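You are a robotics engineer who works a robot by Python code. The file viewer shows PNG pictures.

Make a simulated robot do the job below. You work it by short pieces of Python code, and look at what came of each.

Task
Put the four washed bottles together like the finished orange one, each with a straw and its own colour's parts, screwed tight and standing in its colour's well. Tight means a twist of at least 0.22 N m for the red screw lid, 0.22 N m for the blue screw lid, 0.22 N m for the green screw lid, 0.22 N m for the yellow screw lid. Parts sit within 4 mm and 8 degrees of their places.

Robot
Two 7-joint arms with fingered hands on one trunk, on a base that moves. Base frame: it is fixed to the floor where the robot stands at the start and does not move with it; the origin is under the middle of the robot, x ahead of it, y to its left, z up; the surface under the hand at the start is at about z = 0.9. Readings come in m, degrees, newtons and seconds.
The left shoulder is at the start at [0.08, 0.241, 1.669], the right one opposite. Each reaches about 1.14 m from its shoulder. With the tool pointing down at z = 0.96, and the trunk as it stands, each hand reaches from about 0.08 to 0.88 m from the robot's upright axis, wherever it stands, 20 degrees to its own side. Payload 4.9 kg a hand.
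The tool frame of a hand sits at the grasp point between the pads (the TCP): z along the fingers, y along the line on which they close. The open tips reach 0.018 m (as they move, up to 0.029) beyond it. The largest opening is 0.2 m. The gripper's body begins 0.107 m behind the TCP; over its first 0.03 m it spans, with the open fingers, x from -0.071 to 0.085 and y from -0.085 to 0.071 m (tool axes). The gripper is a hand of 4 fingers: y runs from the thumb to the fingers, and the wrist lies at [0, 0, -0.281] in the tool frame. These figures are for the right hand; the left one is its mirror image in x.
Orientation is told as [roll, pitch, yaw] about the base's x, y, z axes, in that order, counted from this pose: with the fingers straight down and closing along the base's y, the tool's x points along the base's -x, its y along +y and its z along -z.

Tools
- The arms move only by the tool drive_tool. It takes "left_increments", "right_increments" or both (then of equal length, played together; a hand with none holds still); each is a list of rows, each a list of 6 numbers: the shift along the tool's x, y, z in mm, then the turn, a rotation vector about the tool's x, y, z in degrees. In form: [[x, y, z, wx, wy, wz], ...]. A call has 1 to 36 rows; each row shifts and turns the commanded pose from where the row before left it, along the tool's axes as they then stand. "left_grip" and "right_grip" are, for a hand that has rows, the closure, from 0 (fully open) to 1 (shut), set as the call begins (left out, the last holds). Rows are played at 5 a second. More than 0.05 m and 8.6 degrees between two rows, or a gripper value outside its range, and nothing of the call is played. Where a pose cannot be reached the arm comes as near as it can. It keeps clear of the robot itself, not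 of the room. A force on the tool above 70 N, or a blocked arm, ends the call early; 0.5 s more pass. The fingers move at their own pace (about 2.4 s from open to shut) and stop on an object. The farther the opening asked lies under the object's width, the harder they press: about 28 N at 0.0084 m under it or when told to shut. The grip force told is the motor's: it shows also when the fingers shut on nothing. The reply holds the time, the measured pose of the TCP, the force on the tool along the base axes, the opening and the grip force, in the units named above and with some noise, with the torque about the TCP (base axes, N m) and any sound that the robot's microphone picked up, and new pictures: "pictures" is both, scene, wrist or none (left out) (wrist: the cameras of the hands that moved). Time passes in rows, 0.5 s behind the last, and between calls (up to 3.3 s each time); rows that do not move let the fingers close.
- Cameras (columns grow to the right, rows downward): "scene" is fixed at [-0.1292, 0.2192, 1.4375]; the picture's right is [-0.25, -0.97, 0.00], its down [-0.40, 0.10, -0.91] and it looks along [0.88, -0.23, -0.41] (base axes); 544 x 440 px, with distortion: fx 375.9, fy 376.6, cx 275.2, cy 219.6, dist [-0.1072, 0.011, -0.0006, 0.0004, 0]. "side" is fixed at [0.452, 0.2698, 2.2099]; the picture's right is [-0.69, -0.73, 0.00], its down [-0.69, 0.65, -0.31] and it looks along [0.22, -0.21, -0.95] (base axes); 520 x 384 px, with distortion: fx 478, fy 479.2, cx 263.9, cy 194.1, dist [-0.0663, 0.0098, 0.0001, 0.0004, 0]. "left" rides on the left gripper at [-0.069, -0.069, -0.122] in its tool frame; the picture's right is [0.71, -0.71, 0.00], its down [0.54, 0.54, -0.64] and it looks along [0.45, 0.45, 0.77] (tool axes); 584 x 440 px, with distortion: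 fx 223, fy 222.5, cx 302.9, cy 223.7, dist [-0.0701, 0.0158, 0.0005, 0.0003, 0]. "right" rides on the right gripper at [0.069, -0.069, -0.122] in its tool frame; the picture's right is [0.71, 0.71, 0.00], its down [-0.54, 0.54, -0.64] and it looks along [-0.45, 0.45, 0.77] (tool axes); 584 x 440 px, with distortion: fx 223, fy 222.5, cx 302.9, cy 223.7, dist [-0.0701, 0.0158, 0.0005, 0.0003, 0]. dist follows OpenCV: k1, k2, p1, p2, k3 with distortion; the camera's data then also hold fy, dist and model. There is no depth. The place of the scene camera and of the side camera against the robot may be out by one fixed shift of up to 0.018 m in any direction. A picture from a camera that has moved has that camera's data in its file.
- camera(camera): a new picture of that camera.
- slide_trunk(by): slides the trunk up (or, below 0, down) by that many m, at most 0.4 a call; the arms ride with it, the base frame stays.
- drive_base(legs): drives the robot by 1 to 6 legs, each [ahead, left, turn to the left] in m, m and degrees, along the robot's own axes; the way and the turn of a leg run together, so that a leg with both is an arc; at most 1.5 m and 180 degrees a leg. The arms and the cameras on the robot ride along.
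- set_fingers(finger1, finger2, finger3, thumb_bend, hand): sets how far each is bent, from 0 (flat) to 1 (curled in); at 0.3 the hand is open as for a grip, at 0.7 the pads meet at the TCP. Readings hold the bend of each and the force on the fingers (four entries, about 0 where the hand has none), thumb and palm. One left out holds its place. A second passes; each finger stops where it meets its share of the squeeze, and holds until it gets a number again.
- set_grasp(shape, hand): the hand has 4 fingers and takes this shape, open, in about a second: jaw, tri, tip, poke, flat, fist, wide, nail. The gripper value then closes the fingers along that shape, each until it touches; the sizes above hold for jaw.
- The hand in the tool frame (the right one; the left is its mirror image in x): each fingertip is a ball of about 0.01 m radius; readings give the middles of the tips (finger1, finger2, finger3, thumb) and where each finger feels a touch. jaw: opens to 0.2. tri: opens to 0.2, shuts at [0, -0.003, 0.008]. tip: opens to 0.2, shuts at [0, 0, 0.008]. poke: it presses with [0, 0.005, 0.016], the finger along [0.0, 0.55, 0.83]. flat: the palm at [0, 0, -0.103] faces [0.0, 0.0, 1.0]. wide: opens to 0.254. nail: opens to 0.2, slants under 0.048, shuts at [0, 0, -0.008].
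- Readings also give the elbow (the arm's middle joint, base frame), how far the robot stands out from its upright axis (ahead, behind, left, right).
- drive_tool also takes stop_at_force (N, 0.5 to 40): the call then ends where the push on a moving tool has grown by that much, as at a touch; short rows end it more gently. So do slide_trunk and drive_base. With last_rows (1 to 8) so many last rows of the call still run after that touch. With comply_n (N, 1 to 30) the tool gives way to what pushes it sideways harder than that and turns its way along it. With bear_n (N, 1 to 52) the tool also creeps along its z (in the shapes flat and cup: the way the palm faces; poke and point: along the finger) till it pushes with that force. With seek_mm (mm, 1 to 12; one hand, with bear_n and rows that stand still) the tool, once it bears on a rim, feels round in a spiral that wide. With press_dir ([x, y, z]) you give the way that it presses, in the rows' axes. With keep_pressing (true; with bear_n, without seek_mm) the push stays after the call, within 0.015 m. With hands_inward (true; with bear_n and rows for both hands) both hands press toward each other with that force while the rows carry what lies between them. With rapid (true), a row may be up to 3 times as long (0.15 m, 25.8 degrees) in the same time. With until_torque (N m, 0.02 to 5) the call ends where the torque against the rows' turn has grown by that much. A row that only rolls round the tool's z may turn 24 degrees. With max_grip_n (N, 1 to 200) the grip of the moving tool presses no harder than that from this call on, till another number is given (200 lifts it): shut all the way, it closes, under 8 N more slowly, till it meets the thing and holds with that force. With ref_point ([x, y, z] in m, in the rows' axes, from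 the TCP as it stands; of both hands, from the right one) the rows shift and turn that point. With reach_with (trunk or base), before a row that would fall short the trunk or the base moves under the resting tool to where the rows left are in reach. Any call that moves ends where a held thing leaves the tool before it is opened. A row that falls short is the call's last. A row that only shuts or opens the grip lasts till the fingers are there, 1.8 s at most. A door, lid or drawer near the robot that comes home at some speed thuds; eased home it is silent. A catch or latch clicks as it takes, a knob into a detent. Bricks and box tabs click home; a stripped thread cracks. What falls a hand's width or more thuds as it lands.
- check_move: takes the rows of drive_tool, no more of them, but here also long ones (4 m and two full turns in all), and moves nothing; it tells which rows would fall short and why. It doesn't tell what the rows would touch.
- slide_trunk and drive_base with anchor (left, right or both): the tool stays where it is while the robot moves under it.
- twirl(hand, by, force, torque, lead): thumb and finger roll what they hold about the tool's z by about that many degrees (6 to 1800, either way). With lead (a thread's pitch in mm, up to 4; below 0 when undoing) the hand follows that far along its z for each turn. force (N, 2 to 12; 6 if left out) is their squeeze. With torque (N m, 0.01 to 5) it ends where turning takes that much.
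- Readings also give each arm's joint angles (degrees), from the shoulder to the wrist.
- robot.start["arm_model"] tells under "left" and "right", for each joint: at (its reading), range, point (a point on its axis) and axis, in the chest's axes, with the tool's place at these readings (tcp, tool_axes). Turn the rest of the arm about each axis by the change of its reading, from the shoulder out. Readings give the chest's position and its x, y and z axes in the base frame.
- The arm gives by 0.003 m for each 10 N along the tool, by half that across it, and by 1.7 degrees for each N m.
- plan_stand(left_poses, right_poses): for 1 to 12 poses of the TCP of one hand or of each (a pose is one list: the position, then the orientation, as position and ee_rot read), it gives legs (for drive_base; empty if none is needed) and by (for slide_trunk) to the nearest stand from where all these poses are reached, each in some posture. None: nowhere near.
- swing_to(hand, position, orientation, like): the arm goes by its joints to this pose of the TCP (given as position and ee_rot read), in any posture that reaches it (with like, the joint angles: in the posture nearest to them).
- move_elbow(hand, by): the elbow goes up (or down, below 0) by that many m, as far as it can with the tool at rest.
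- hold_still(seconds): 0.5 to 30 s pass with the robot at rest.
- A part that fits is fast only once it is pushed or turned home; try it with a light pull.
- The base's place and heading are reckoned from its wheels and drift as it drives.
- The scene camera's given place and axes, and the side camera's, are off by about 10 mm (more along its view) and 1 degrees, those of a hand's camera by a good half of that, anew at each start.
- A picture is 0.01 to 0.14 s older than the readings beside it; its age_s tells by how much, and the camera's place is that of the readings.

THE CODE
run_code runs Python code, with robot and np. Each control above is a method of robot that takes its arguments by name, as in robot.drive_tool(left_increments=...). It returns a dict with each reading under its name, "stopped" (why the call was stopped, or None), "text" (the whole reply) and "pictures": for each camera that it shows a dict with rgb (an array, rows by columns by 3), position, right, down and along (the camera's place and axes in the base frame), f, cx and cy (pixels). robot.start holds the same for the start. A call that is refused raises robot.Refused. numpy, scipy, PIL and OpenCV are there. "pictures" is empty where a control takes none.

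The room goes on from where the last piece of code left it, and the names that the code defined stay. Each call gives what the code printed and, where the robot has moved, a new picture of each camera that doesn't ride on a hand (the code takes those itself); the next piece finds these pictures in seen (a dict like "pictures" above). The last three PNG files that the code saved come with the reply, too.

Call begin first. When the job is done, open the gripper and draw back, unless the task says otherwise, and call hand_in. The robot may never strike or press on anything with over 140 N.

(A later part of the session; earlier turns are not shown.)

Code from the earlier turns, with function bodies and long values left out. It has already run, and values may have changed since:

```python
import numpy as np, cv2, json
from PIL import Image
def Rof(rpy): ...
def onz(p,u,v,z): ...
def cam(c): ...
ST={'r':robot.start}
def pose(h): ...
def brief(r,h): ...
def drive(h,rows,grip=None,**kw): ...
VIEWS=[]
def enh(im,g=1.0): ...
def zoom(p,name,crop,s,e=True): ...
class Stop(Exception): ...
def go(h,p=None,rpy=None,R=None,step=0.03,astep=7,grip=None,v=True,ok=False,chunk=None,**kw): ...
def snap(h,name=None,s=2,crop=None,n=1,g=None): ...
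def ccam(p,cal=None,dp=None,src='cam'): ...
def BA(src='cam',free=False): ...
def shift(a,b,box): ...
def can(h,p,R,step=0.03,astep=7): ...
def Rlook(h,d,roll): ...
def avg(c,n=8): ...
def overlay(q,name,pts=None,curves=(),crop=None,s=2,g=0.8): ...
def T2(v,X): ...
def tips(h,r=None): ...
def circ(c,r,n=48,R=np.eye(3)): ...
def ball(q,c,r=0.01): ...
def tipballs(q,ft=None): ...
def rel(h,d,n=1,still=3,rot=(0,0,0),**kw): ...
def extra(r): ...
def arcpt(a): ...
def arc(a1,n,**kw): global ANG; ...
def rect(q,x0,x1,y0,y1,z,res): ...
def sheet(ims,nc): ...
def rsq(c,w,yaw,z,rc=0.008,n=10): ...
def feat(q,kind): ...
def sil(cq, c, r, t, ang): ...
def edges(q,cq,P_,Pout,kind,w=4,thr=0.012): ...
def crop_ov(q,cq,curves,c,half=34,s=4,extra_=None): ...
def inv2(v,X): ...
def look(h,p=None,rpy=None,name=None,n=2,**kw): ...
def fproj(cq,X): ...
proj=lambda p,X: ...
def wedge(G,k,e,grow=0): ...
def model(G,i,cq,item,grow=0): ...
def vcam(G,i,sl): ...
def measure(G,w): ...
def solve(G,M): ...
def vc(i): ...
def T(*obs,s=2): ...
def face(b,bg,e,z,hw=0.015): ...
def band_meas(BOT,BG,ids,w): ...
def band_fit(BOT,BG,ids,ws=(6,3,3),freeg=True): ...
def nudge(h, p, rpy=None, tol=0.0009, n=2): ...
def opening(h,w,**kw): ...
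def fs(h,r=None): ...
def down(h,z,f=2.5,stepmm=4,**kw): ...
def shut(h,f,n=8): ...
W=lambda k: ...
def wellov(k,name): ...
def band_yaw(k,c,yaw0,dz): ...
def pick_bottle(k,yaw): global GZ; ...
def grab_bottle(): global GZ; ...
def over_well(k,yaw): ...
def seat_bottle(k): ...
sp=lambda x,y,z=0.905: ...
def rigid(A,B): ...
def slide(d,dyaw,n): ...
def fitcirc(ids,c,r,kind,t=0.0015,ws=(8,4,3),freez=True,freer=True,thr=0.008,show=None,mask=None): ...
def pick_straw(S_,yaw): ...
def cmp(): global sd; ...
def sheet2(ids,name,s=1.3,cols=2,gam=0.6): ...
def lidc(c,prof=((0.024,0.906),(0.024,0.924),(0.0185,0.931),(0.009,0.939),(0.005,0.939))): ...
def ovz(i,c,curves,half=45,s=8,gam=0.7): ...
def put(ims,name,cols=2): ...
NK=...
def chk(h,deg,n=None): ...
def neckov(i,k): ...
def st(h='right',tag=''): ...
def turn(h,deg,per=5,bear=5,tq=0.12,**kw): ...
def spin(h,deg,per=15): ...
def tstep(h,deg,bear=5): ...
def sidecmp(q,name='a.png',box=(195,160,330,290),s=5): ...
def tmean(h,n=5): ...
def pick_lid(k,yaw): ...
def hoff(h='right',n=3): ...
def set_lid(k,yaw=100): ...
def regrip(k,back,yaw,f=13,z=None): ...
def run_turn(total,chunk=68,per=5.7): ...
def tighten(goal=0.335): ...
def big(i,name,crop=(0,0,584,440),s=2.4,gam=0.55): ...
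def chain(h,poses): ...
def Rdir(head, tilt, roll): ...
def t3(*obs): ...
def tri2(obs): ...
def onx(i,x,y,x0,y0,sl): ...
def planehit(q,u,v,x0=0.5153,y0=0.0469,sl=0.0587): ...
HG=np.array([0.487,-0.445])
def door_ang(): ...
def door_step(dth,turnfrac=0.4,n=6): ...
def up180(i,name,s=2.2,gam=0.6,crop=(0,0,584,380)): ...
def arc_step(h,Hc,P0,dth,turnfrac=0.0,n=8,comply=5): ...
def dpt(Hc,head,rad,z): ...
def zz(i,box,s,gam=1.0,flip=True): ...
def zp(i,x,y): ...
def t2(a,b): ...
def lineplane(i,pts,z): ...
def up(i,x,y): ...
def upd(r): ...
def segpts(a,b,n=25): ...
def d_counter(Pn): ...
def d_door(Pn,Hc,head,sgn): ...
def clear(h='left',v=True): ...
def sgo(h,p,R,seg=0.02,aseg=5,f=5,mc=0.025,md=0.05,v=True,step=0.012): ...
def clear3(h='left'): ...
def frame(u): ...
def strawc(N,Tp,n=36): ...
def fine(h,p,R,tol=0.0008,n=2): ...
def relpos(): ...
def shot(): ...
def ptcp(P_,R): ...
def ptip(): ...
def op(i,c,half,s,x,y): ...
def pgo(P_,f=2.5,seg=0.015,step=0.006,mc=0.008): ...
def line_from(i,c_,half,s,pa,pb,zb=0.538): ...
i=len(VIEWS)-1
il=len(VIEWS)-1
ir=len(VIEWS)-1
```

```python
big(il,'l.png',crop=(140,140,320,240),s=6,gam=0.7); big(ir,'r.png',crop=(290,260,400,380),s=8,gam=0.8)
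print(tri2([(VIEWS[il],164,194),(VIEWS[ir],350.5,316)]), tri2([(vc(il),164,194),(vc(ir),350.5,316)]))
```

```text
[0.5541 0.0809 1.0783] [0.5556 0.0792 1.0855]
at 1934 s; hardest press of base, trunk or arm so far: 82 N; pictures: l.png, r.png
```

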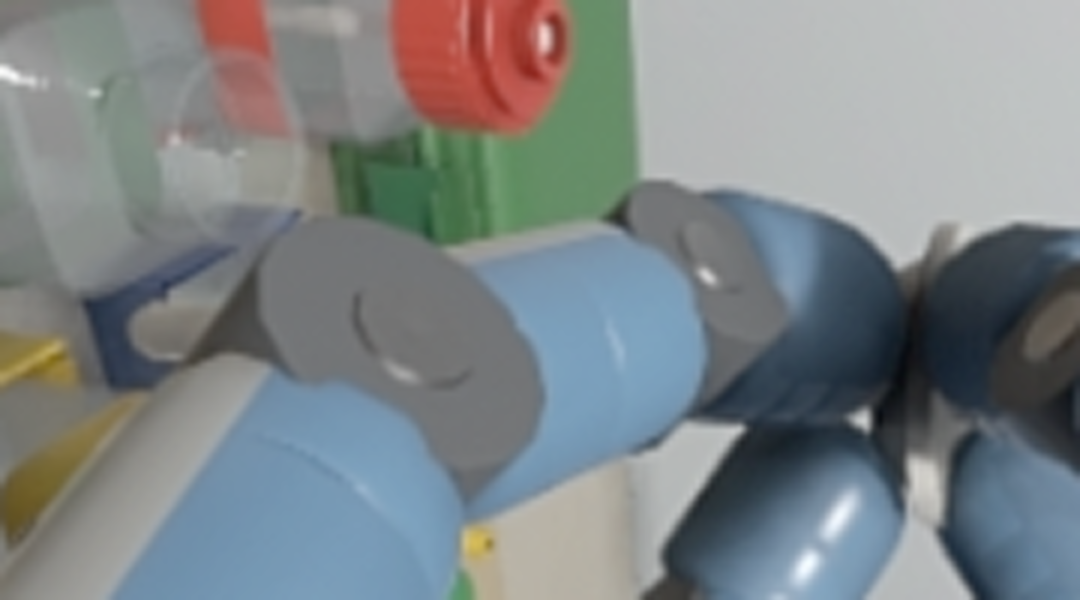

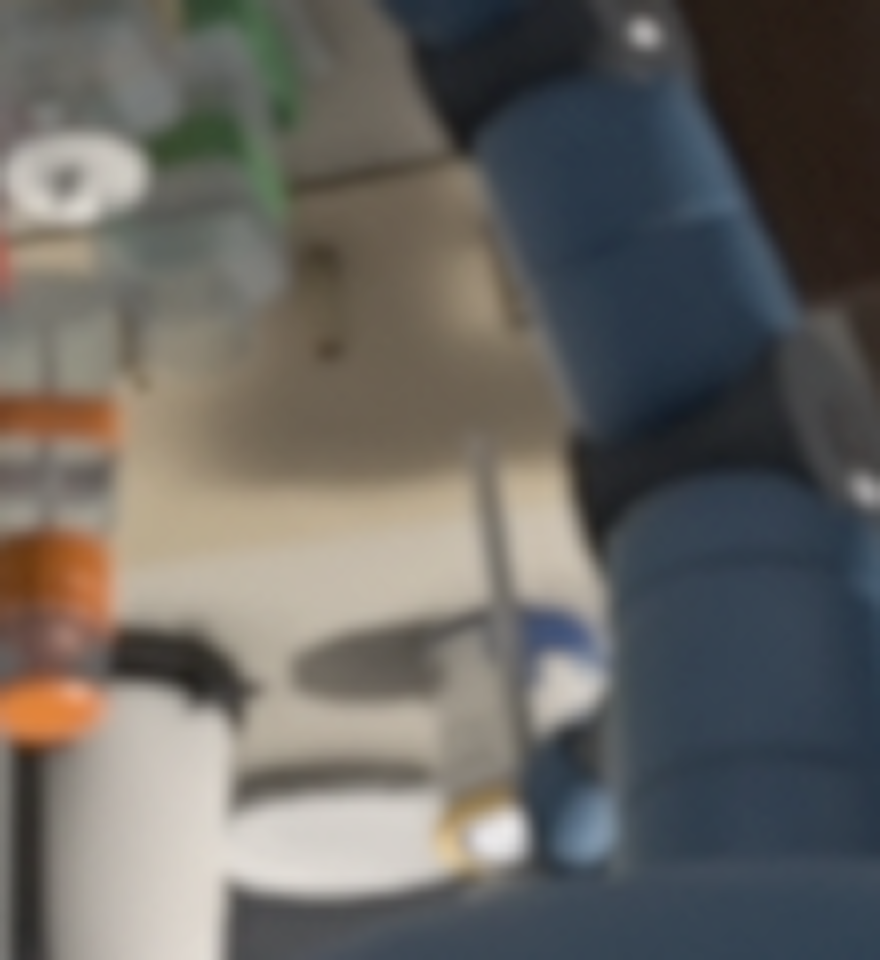

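```python
for nm,a,b in (('raw',VIEWS[il],VIEWS[ir]),('cal',vc(il),vc(ir))):
    T=tri2([(a,162.5,195),(b,350,314.6)]); t,R=VIEWS[il]['tcp'],VIEWS[il]['R']
    print(nm,T,'tool',np.round(R.T@(T-t),4),'res',proj(a,T),proj(b,T))
    print(' neck',onz(a,180,164.2,1.035),'red nipple',onz(a,231,146.3,1.052),'yellow disc R',onz(b,299.5,282,1.037))
    print(' disc', tri2([(a,294.5,205),(b,356.3,364)]))
print(NK)
put([ovz(il,(*NK['g'],1.035),[circ((*NK['g'],1.035),0.0197),circ((*NK['r'],1.038),0.0255)],70,7)],'o.png',1)
```

```text
raw [0.5546 0.0794 1.0756] tool [-0.0814  0.0866  0.0382] res [[165.4663 193.7251]] [[350.6402 313.7048]]
 neck [0.6273 0.0835 1.035 ] red nipple [0.7214 0.0878 1.052 ] yellow disc R [ 0.6421 -0.0287  1.037 ]
 disc [0.5604 0.0791 1.1865]
cal [0.5561 0.0777 1.0829] tool [-0.0748  0.0827  0.0378] res [[163.5197 194.5462]] [[350.2286 314.2776]]
 neck [0.6413 0.0779 1.035 ] red nipple [0.7429 0.0817 1.052 ] yellow disc R [ 0.6427 -0.0221  1.037 ]
 disc [0.5621 0.078  1.1921]
{'r': array([0.7401, 0.0815]), 'b': array([ 0.7432, -0.0222]), 'y': array([ 0.641, -0.025]), 'g': array([0.636, 0.077])}
at 1934 s; hardest press of base, trunk or arm so far: 82 N; pictures: o.png
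```

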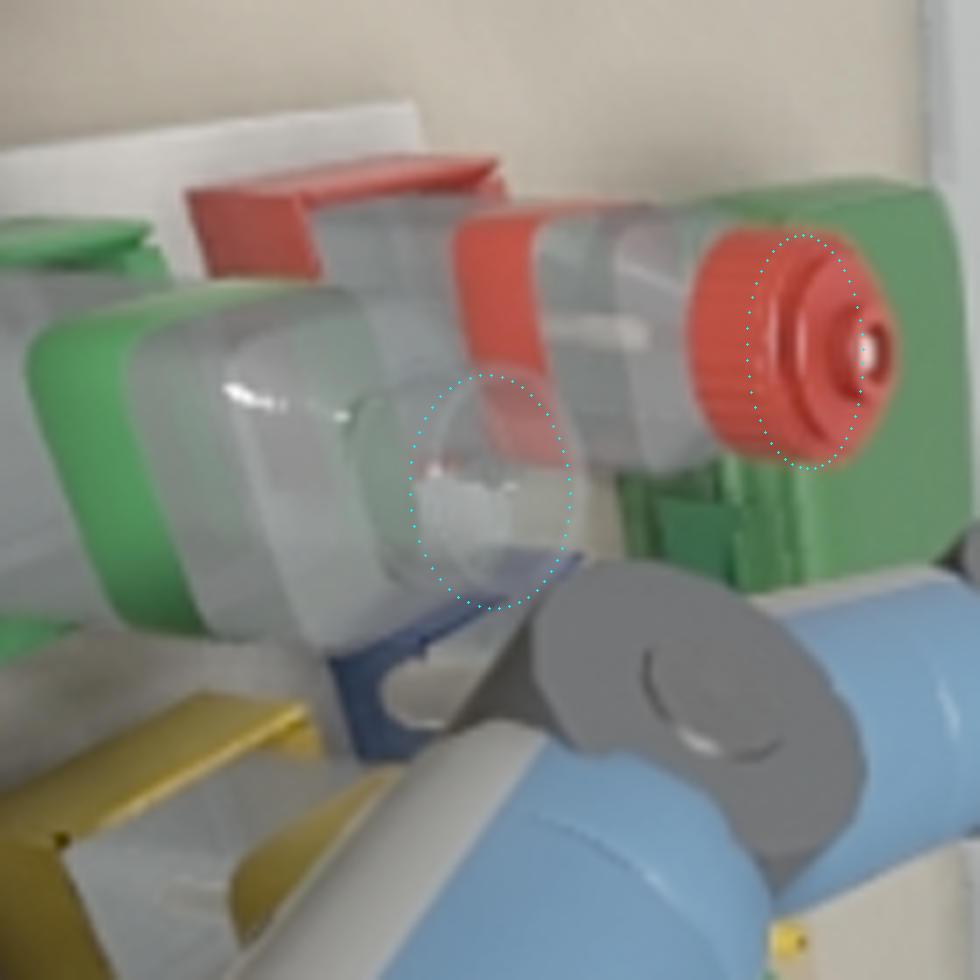

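```python
tipT=np.array([-0.0748,0.0827,0.0378]); Rg=Rdir(10,81,145)
pg=np.array([0.639,0.078,1.06])-Rg@tipT; print(pg, Rg@np.array([0,0,0.022]), Rg@tipT)
print(chain('left',[((pg[0],pg[1],1.19),Rg),(pg,Rg),((pg[0],pg[1],1.06),Rg)])[:200])
sgo('left',(pg[0],pg[1],1.19),Rg,seg=0.03,f=3)
sgo('left',pg,Rg,seg=0.03,f=3)
ql=look('left',n=4); il=len(VIEWS)-1
qr=look('right',n=4); ir=len(VIEWS)-1
t,R=VIEWS[il]['tcp'],VIEWS[il]['R']; T=t+R@tipT; print(T)
cv=[circ((0.639,0.078,1.035),0.0197),segpts(T,t+R@np.array([0,0,0.022]),10)]
put([ovz(il,(0.639,0.078,1.05),cv,60,6),ovz(ir,(0.639,0.078,1.08),cv,40,9)],'o.png',2); fs('left')
```

```text
[0.6184 0.08   1.1759] [ 0.0214  0.0038 -0.0034] [ 0.0206 -0.002  -0.1159]
every row is in reach
left fingertips at the last pose, as now bent (base frame): [[0.622, 0.092, 1.049], [0.625, 0.069, 1.05], [0.629, 0.07, 1.072], [0.624, 0.092, 1.071]]
[0.6175 0.0804 1.1886] clear {'ctr': (0.225, 'hand'), 'dL': (0.406, 'hand'), 'dR': (0.375, 'wrist')} elb [0.2829 0.4073 1.4128] q [-8.0, 94.9, -117.1, 83.4, -160.1, 92.8, 162.1]
[0.6183 0.0794 1.1767] clear {'ctr': (0.214, 'hand'), 'dL': (0.399, 'hand'), 'dR': (0.366, 'wrist')} elb [0.2822 0.405  1.4033] q [-8.4, 93.7, -117.3, 82.2, -160.6, 92.6, 162.5]
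view 158 [0.618  0.0807 1.1756] [-77.0785  44.3282 109.054 ]
view 159 [ 0.5223 -0.3291  1.2149] [-0.3826  0.0655 24.7259]
[0.6383 0.0779 1.0601]
left pos [0.6184, 0.0796, 1.1766] open 0.0133 gf 5.9 ff [4.0, 5.9, 6.9, 0.0, 3.9, 0.0] F [0.05, 0.02, -0.07] T [-0.04, -0.01, -0.03] ['left_touch: [[-0.0104, -0.0008, 0.0122], [0.0028, 0.0104, 0.0101], [0.0123, 0.0033, 0.0101], [-0.0039, -0.0093, 0.008]]'] None
at 1942 s; hardest press of base, trunk or arm so far: 82 N; pictures: scene, side, o.png
```

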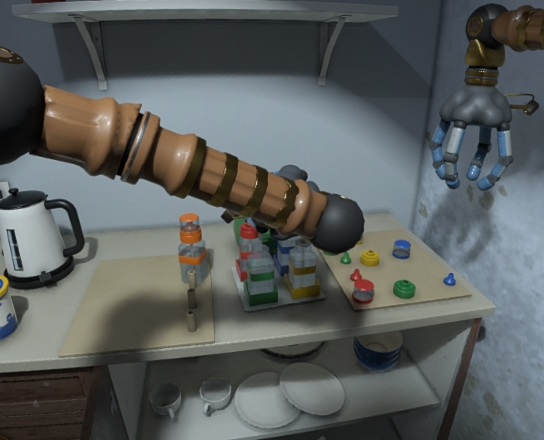

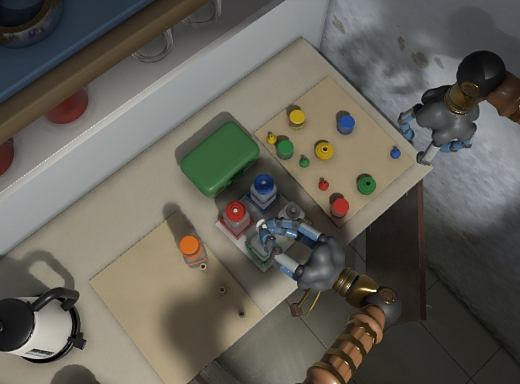

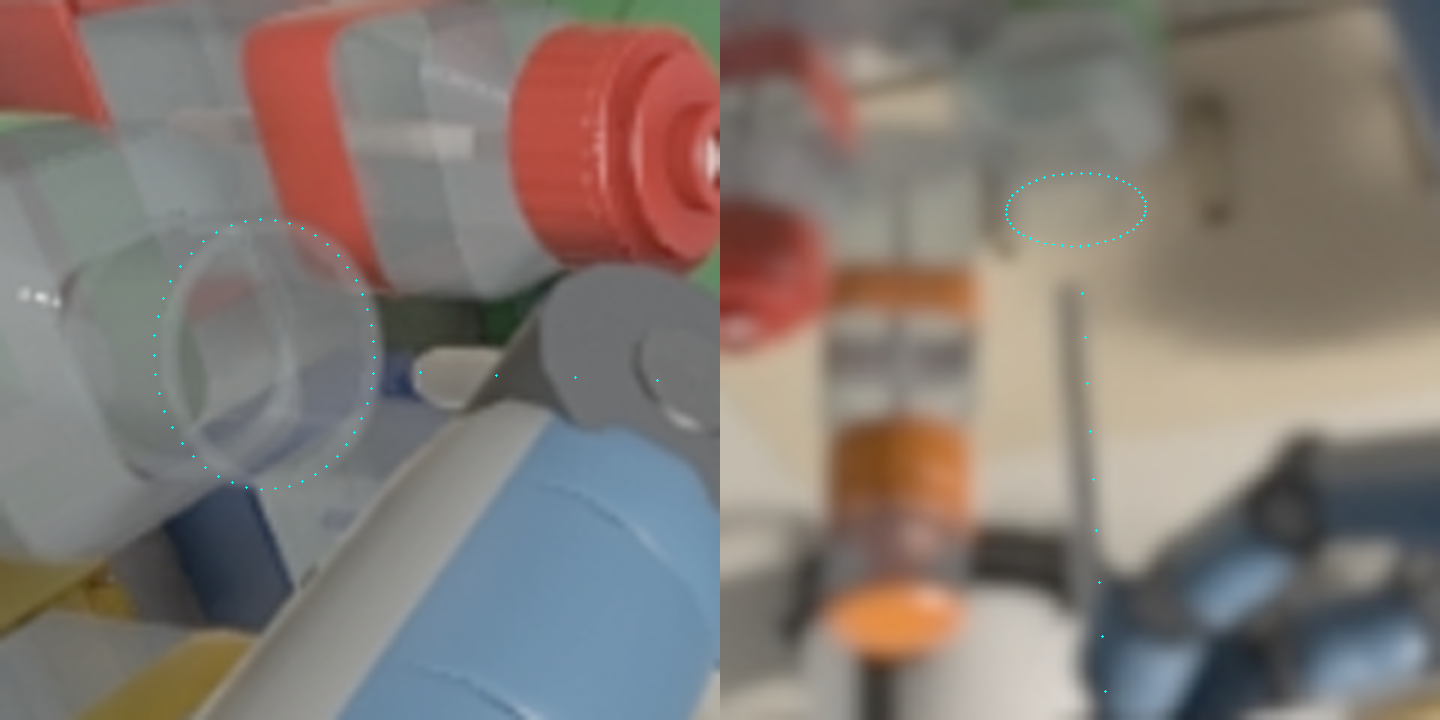

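```python
rel('left',[-1.5,0.3,0],still=1)
r=down('left',1.11,f=2.5,stepmm=5); st('left','a')
if not r['stopped']:
    r=down('left',1.062,f=2.0,stepmm=3); st('left','b')
clear('left')
ql=look('left',n=4); il=len(VIEWS)-1
qr=look('right',n=4); ir=len(VIEWS)-1
t,R=VIEWS[il]['tcp'],VIEWS[il]['R']; T=t+R@tipT; print(T)
cv=[circ((0.639,0.078,1.035),0.0197),segpts(T,t+R@np.array([0,0,0.022]),10)]
put([ovz(il,(0.639,0.078,1.03),cv,90,4),ovz(ir,(0.639,0.078,1.04),cv,40,9)],'o.png',2); fs('left')
```

```text
a p [0.6179 0.0817 1.1098] rpy [-77.2  44.4 109.2] F [0.3, -0.4, 0.3] T [-0.02, 0.02, -0.01] op 0.0132 gf 6.2 [] 
b p [0.6186 0.0801 1.0632] rpy [-77.2  44.4 109.2] F [0.8, -0.4, -0.3] T [0.01, 0.02, 0.02] op 0.0147 gf 6.6 [] 
clear {'ctr': (0.1, 'hand'), 'dL': (0.327, 'hand'), 'dR': (0.269, 'wrist')} elb [0.2719 0.3802 1.3344] q [-12.3, 84.6, -123.1, 73.2, -165.0, 89.5, 168.8]
view 160 [0.6182 0.0818 1.0622] [-77.111   44.2946 109.2155]
view 161 [ 0.5223 -0.3291  1.2148] [-0.3826  0.0655 24.7259]
[0.6386 0.0788 0.9467]
left pos [0.6185, 0.0801, 1.0632] open 0.0139 gf 5.9 ff [4.4, 5.7, 7.2, 0.0, 3.7, 0.0] F [0.07, 0.27, -0.12] T [-0.04, -0.01, 0.03] ['left_touch: [[-0.0092, -0.0016, 0.011], [0.0031, 0.0103, 0.01], [0.0124, 0.0035, 0.0112], [-0.0036, -0.0102, 0.0092]]'] None
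at 1952 s; hardest press of base, trunk or arm so far: 82 N; pictures: scene, side, o.png
```

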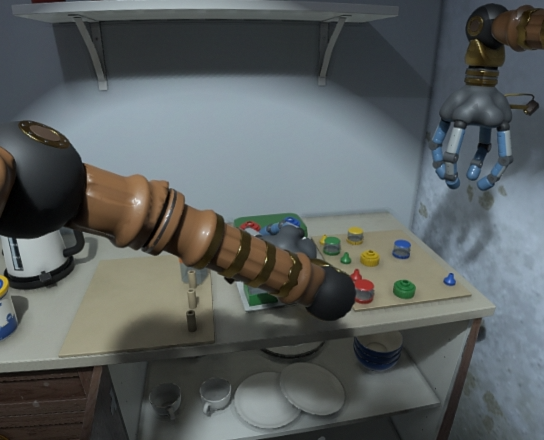

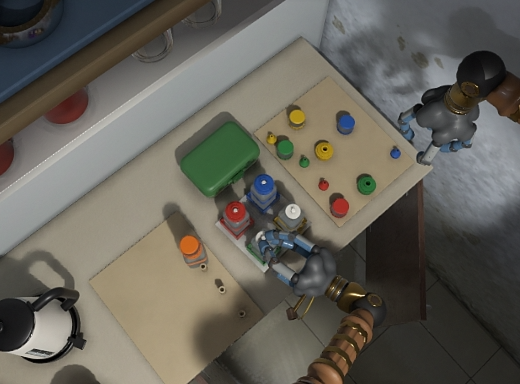

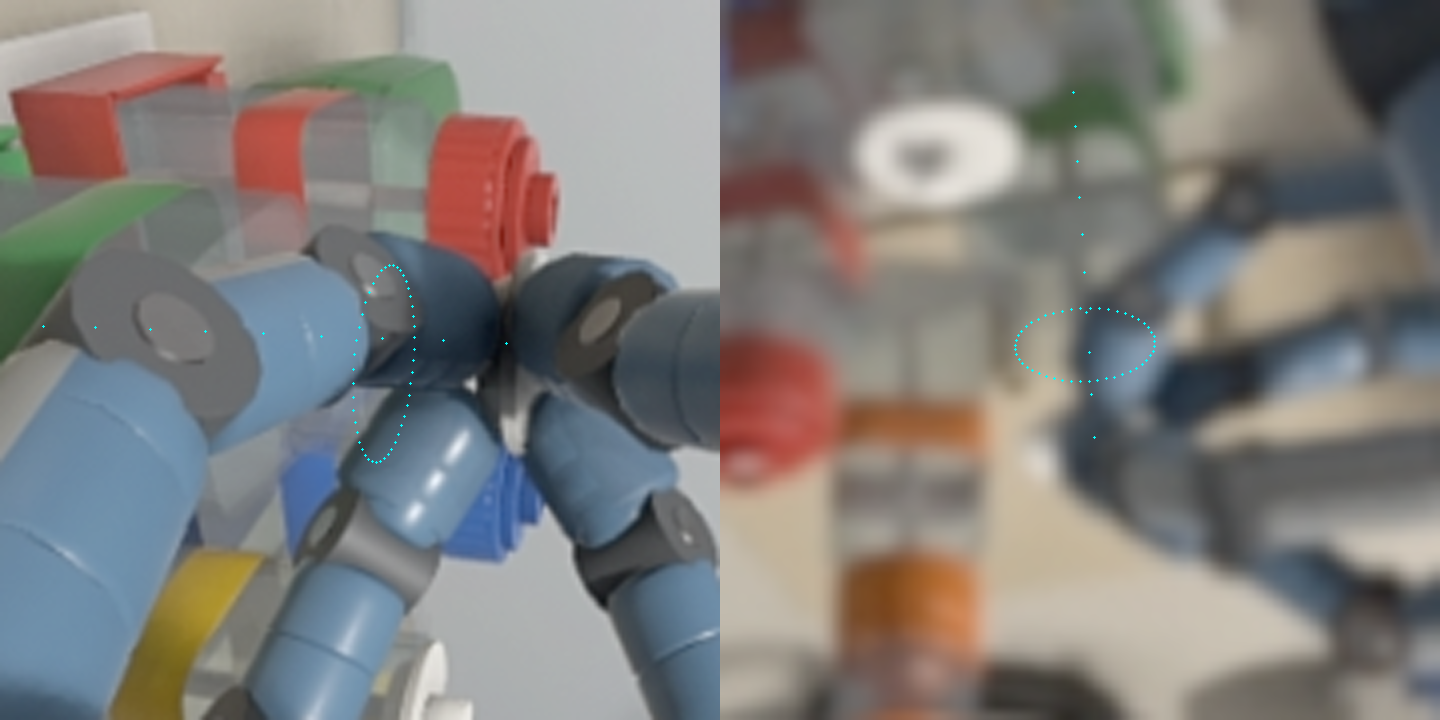

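```python
p,R=pose('left'); hd=np.array([np.cos(np.radians(10)),np.sin(np.radians(10)),0])
print(chain('left',[(p+[0,0,0.003],R),(p-0.03*hd+[0,0,0.003],R),(p-0.05*hd+[0,0,0.04],R),(p-0.08*hd+[0,0,0.13],R)])[:200])
rel('left',[0,0,2],still=1)
opening('left',0.024); fs('left')
r=rel('left',list(-30*hd+[0,0,1]),n=10,still=1,stop_at_force=3); st('left')
ql=look('left',n=4); il=len(VIEWS)-1
qr=look('right',n=4); ir=len(VIEWS)-1
cv=[circ((0.639,0.078,1.035),0.0197)]
put([ovz(il,(0.639,0.078,1.03),cv,60,6),ovz(ir,(0.639,0.078,1.04),cv,40,9)],'o.png',2); fs('left')
```

```text
every row is in reach
left fingertips at the last pose, as now bent (base frame): [[0.544, 0.079, 1.18], [0.548, 0.056, 1.18], [0.551, 0.057, 1.202], [0.547, 0.079, 1.201]]
left pos [0.6183, 0.0813, 1.0643] open 0.024 gf 0.1 ff [0.0, 0.0, 0.0, 0.1, 0.0, 0.1] F [-0.16, 0.02, 0.12] T [-0.04, 0.01, 0.01] [] None
 p [0.5887 0.0775 1.0644] rpy [-77.1  44.3 109.1] F [-0.4, -0.4, -0.8] T [-0.01, -0.01, 0.01] op 0.0244 gf 0.1 [] 
view 162 [0.5887 0.0779 1.0636] [-77.1104  44.2799 109.2188]
view 163 [ 0.5223 -0.3291  1.2148] [-0.3826  0.0655 24.7259]
left pos [0.5888, 0.0776, 1.0643] open 0.0244 gf 0.2 ff [0.0, 0.1, 0.0, 0.0, 0.0, 0.0] F [-0.18, 0.02, -0.11] T [-0.02, 0.03, 0.01] [] None
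at 1958 s; hardest press of base, trunk or arm so far: 82 N; pictures: scene, side, o.png
```

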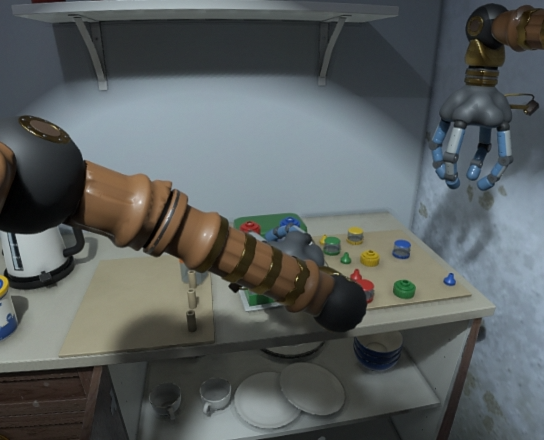

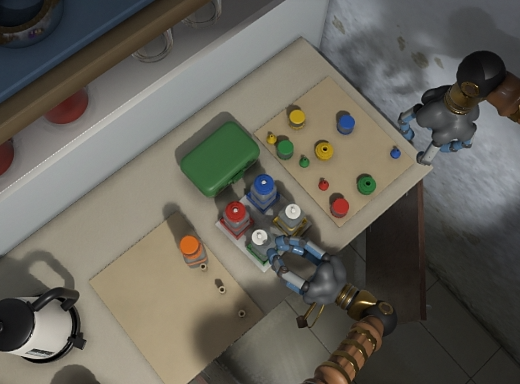

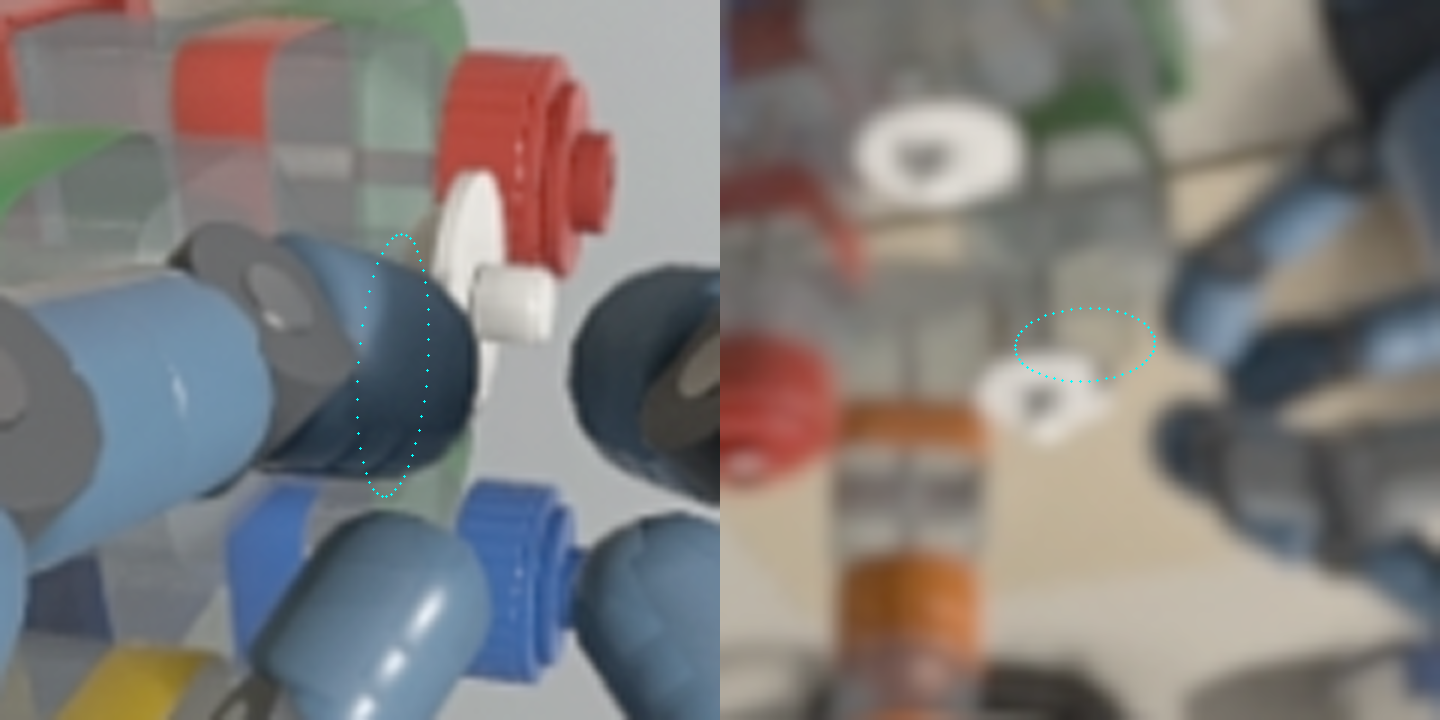

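```python
p,R=pose('left')
sgo('left',p-0.02*hd+[0,0,0.04],R,f=3)
q1=look('left',n=4); i1=len(VIEWS)-1
sgo('left',p-0.02*hd+[0,0,0.10],Rdir(10,65,145),f=None,seg=0.03)
q2=look('left',n=4); i2=len(VIEWS)-1
qr=look('right',n=4); ir=len(VIEWS)-1
cv=[circ((0.639,0.078,1.035),0.0197),circ((0.643,-0.024,1.035),0.0197)]
put([ovz(i1,(0.639,0.05,1.03),cv,60,6),ovz(i2,(0.639,0.05,1.03),cv,60,6),ovz(ir,(0.639,0.078,1.04),cv,40,9)],'o.png',2)
```

```text
[0.5697 0.0737 1.1062] clear {'ctr': (0.145, 'hand'), 'dL': (0.358, 'hand'), 'dR': (0.286, 'wrist')} elb [0.279  0.3862 1.3662] q [-11.2, 88.6, -121.5, 83.7, -162.6, 97.3, 168.8]
view 164 [0.569  0.0753 1.1057] [-77.1224  44.2824 109.0583]
[0.5699 0.0743 1.1664] clear {'ctr': (0.233, 'hand'), 'dL': (0.415, 'hand'), 'dR': (0.38, 'hand')} elb [0.2858 0.4273 1.4217] q [-5.4, 94.5, -109.5, 88.8, -147.5, 92.3, 157.9]
view 165 [0.5686 0.0753 1.165 ] [-56.4086  39.8916 123.1131]
view 166 [ 0.5223 -0.3291  1.2149] [-0.3826  0.0655 24.7259]
at 1968 s; hardest press of base, trunk or arm so far: 82 N; pictures: scene, side, o.png
```

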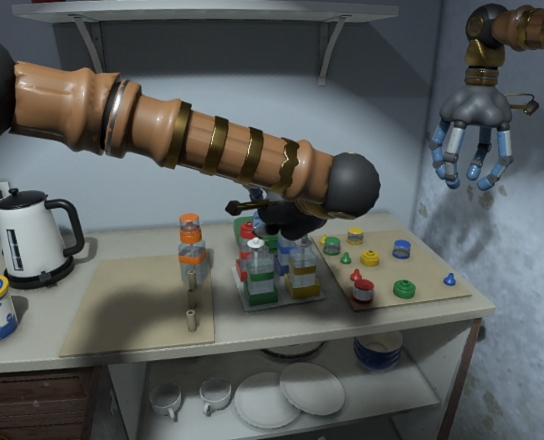

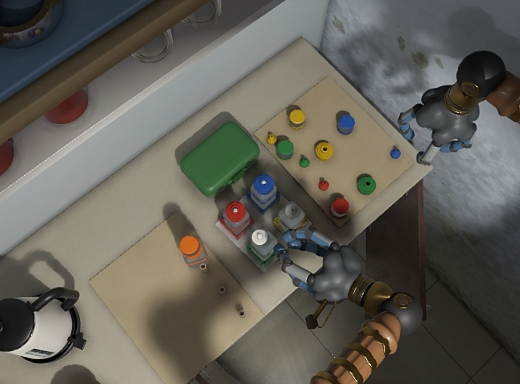

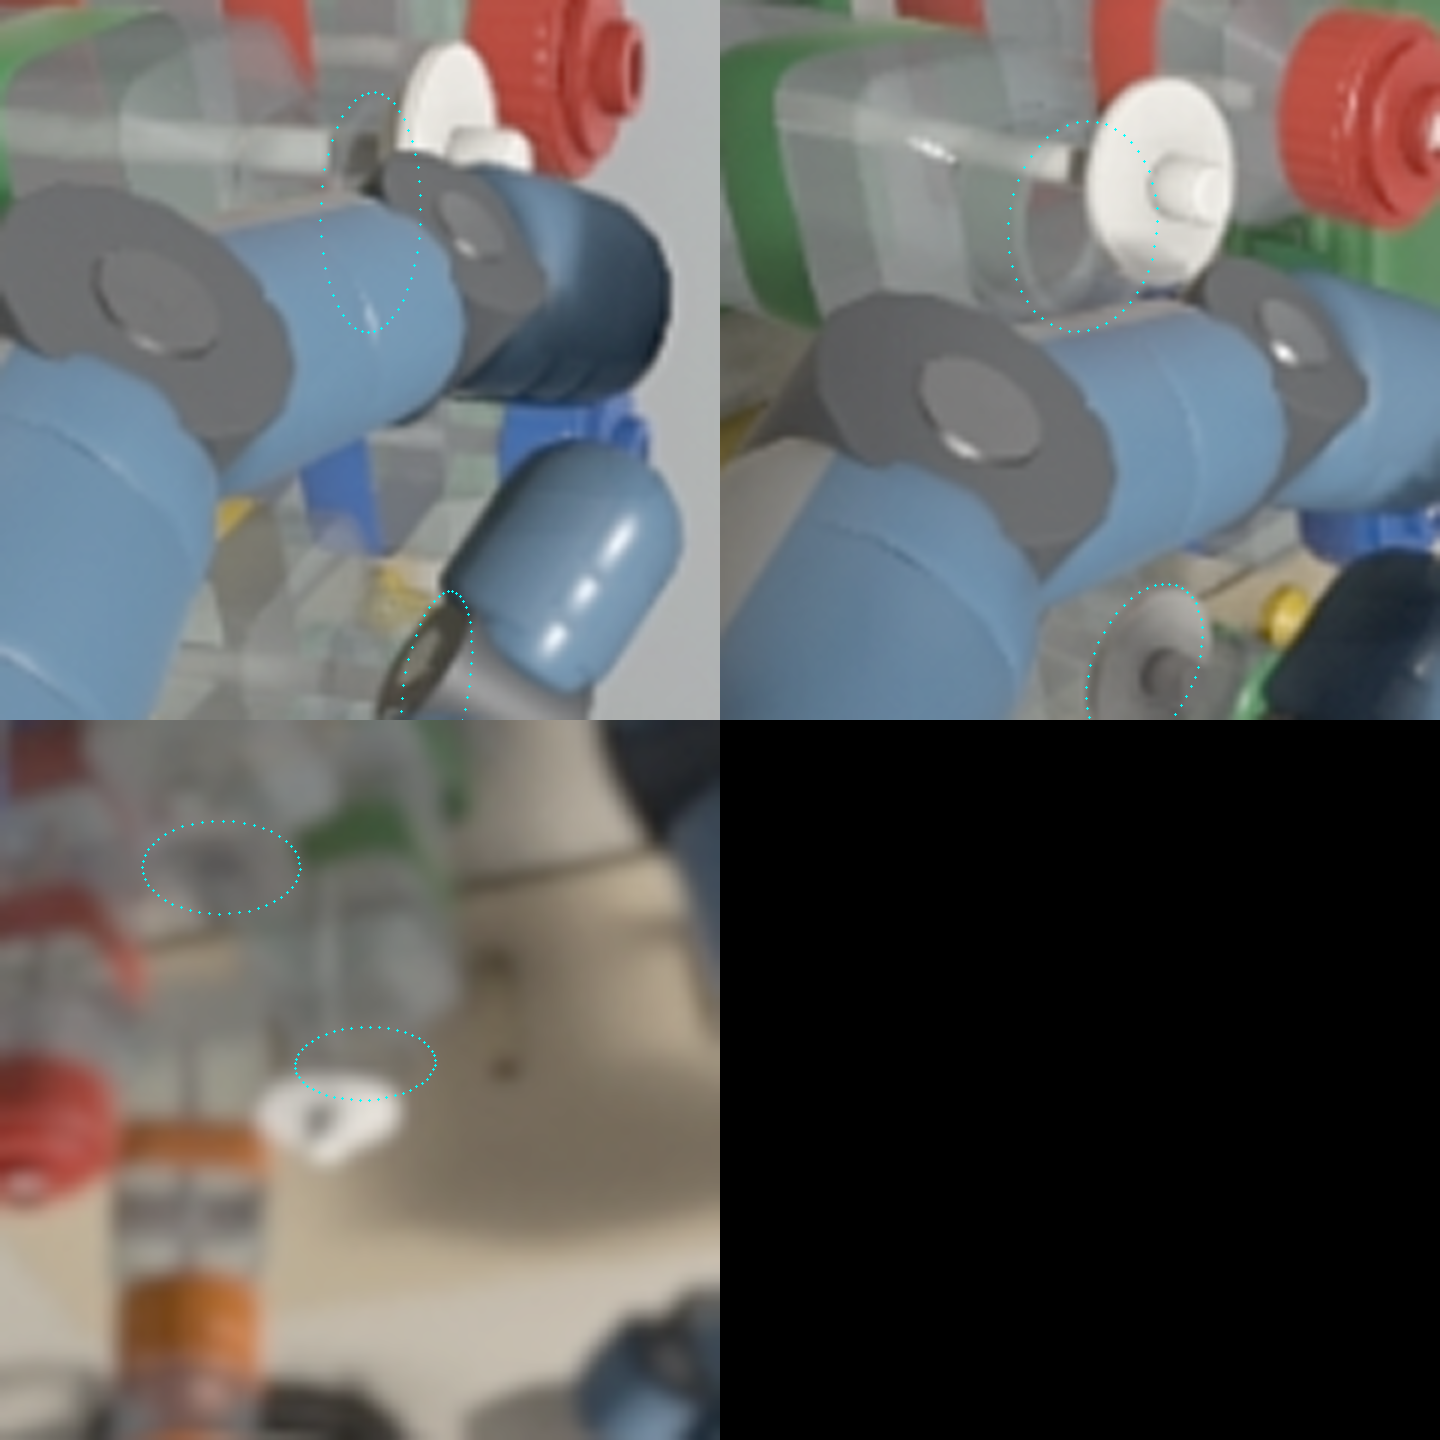

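```python
def unz(i,c,half,s,x,y):
    q=vc(i); u=np.array(proj(q,np.array(c,float))).ravel()[:2]
    return (q,int(round(u[0]))-half+x/s-0.5,int(round(u[1]))-half+y/s-0.5)
a=unz(i2,(0.639,0.05,1.03),60,6,1162-720,181); b=unz(ir,(0.639,0.078,1.04),40,9,330,1112-720)
D=tri2([a,b]); print('disc',D,proj(a[0],D),a[1:],proj(b[0],D),b[1:])
a=unz(i2,(0.639,0.05,1.03),60,6,1207-720,192); b=unz(ir,(0.639,0.078,1.04),40,9,326,1148-720)
S=tri2([a,b]); print('stub top',S)
for yaw in (45,135,-45):
    print(yaw,chain('left',[((0.56,0.078,1.2),Rof((0,0,yaw))),((0.639,0.078,1.15),Rof((0,0,yaw))),((0.639,0.078,1.05),Rof((0,0,yaw)))])[:200])
```

```text
disc [0.6524 0.0859 1.0426] [[229.3831 150.5886]] (229.16666666666669, 150.66666666666666) [[311.2198 307.9954]] (311.1666666666667, 308.05555555555554)
stub top [0.6535 0.0853 1.0531]
45 left hand would fall short: row 2, 3 (row 2: the arm is stretched; short by 0.047 m and 0.0 degrees; no clear posture reaches the last pose from here; it does with the base 0.2 m ahead and 0.0 to the 
135 left hand would fall short: row 2, 3 (row 2: the arm is stretched; short by 0.048 m and 0.0 degrees; no clear posture reaches the last pose from here; it does with the base 0.2 m ahead and 0.0 to the 
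-45 left hand would fall short: row 1, 2, 3 (row 1: joint 5, 6, 7 at its end (1 is at the shoulder); short by 0.024 m and 120.0 degrees; no clear posture reaches the last pose from here; it does with the
at 1968 s; hardest press of base, trunk or arm so far: 82 N; pictures: scene, side
```

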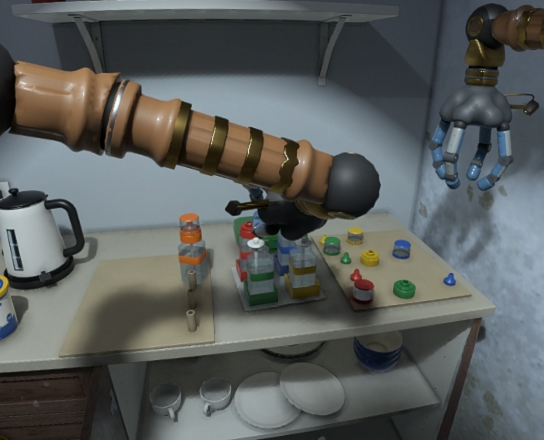

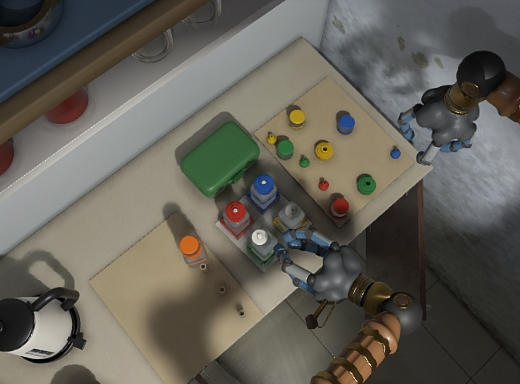

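```python
sgo('left',(0.45,0.12,1.22),Rdir(10,45,120),f=None,seg=0.04,aseg=10)
sgo('left',(0.36,0.36,1.22),Rof((0,0,80)),f=None,seg=0.04,aseg=10)
def dpose(Hc,sg,head,rad,z,off):
    n=np.radians(head+90*sg); return dpt(Hc,head,rad,z)+off*np.array([np.cos(n),np.sin(n),0])
def RR(head):
    a=(134.6-head)/48; hh=25-25*a; return Rdir(hh,30+25*a,hh-45)
def PR(head,off=0.02):
    a=(134.6-head)/48; return dpose(HG,1,head,0.32-0.02*a,0.83-0.03*a,off)
ps=[(PR(134.6,0.07)+[0,0,0.3],RR(134.6)),(PR(134.6,0.07),RR(134.6))]+[(PR(hh),RR(hh)) for hh in (134.6,120,105,95,86.6,84)]
for p_,R_ in ps: print(np.round(p_,3), np.round(p_-0.281*R_[:,2],3))
print(chain('right',ps)[:400])
```

```text
[0.4492 0.1181 1.2192] clear {'ctr': (0.336, 'hand'), 'dL': (0.453, 'hand'), 'dR': (0.431, 'hand')} elb [0.2791 0.4909 1.4958] q [3.4, 103.4, -98.5, 106.5, -121.1, 96.0, 132.9]
[0.3603 0.3593 1.2193] clear {'ctr': (0.375, 'hand'), 'dL': (0.395, 'hand'), 'dR': (0.593, 'hand')} elb [0.2111 0.7492 1.4709] q [38.6, 99.5, -82.4, 113.9, -78.6, 93.2, 65.8]
[ 0.212 -0.266  1.13 ] [ 0.085 -0.326  1.373]
[ 0.212 -0.266  0.83 ] [ 0.085 -0.326  1.073]
[ 0.248 -0.231  0.83 ] [ 0.121 -0.291  1.073]
[ 0.313 -0.183  0.821] [ 0.149 -0.234  1.043]
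[ 0.388 -0.153  0.812] [ 0.191 -0.186  1.009]
[ 0.441 -0.144  0.805] [ 0.224 -0.161  0.984]
[ 0.485 -0.144  0.8  ] [ 0.255 -0.144  0.961]
[ 0.498 -0.146  0.798] [ 0.264 -0.14   0.954]
right hand would fall short: row 2 (row 2: joint 1, 6 at its end (1 is at the shoulder); short by 0.226 m and 0.0 degrees; another posture of the arm reaches the last pose; with reach_with the robot looks for a place from which the rows are in reach)
right fingertips at the last pose, as now bent (base frame): [[0.489, -0.117, 0.774], [0.52, -0.118, 0.821], [0.519, -0.175, 0.821], [0.488, -0.173,
at 1982 s; hardest press of base, trunk or arm so far: 82 N; pictures: scene, side
```

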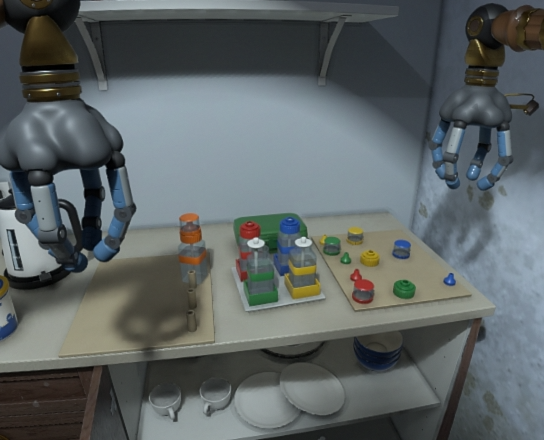

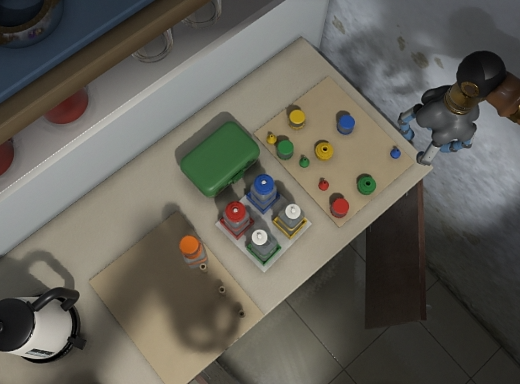

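```python
r=upd(robot.drive_base(legs=[[-0.15,0,0]])); print(r['text'][:900])
print(chain('right',ps)[:400])
```

```text
clock: 1983.8
left_position: [0.213, 0.3573, 1.2193]
left_ee_rot: [0.0, -0.4, 80.0]
left_ft_force: [-0.4, 0.4, 0.4]
left_wrist_torque: [-0.03, -0.01, 0.01]
left_opening: 0.0244
left_grip_force: 0.2
left_shape: jaw
left_bend: [0.65, 0.65, 0.65, 0.65]
left_finger forces: [0.0, 0.0, 0.0, 0.1, 0.0, 0.0]
left_fingertips: [[-0.0207, -0.0005, 0.0074], [-0.0003, 0.0216, 0.0077], [0.0216, -0.0005, 0.0079], [-0.0002, -0.0208, 0.0078]]
left_joint angles: [38.5, 99.6, -82.4, 113.7, -78.6, 93.2, 65.8]
left_elbow: [0.0648, 0.7436, 1.474]
right_position: [0.374, -0.3291, 1.2159]
right_ee_rot: [-0.4, -0.1, 24.8]
right_ft_force: [-0.3, 0.4, 0.5]
right_wrist_torque: [0.02, 0.03, 0.01]
right_opening: 0.059
right_grip_force: 0.0
right_shape: jaw
right_bend: [0.58, 0.58, 0.58, 0.58]
right_finger forces: [0.1, 0.0, 0.0, 0.0, 0.0, 0.1]
right_fingertips: [[0.0397, 0.0001, 0.0072], [0.0004, 0.0395, 0.0081], [-0.
every row is in reach
right fingertips at the last pose, as now bent (base frame): [[0.489, -0.118, 0.771], [0.521, -0.119, 0.818], [0.519, -0.175, 0.818], [0.488, -0.174, 0.772]]
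at 1984 s; hardest press of base, trunk or arm so far: 82 N; pictures: scene, side
```

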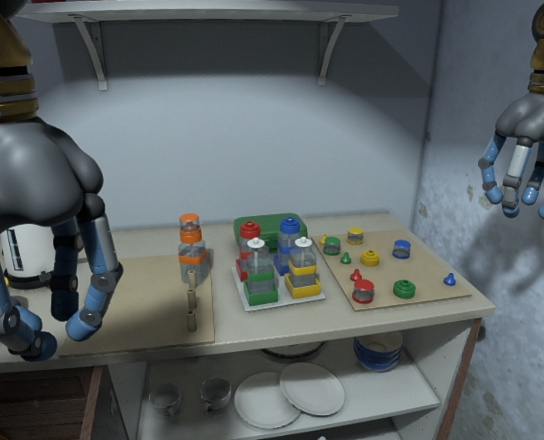

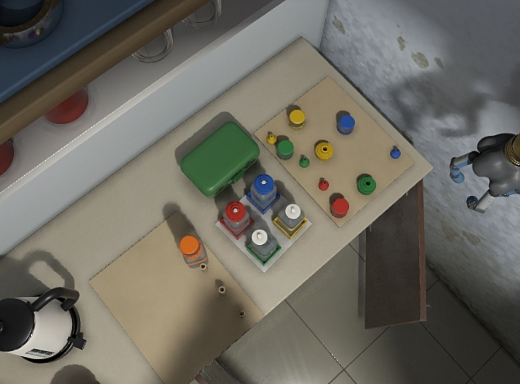

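```python
opening('right',0.006)
sgo('right',PR(134.6,0.07)+[0,0,0.25],RR(134.6),f=None,seg=0.03,aseg=8)
sgo('right',PR(134.6,0.07)+[0,0,0.12],RR(134.6),f=None,seg=0.03,aseg=8)
q=look('right',n=3); i=len(VIEWS)-1
cv=[segpts(dpt(HG,134.6,0,0.855),dpt(HG,134.6,0.447,0.855),25)]
put([ovz(i,dpt(HG,134.6,0.3,0.855),cv,200,2.5)],'o.png',1)
```

```text
[ 0.2125 -0.2672  1.0787] clear {'ctr': (0.333, 'hand'), 'dL': (0.688, 'hand'), 'dR': (0.256, 'hand')} elb [-0.3239 -0.4223  1.3289] q [98.7, 82.0, -93.6, 117.4, 84.6, -60.6, -51.7]
[ 0.2111 -0.2686  0.9494] clear {'ctr': (0.263, 'hand'), 'dL': (0.646, 'hand'), 'dR': (0.139, 'hand')} elb [-0.3242 -0.4028  1.2522] q [99.1, 73.1, -103.9, 111.8, 74.8, -54.0, -56.1]
view 167 [ 0.2107 -0.2689  0.9487] [ 22.5157 -20.6194 -23.8624]
at 2017 s; hardest press of base, trunk or arm so far: 82 N; pictures: scene, side, o.png
```

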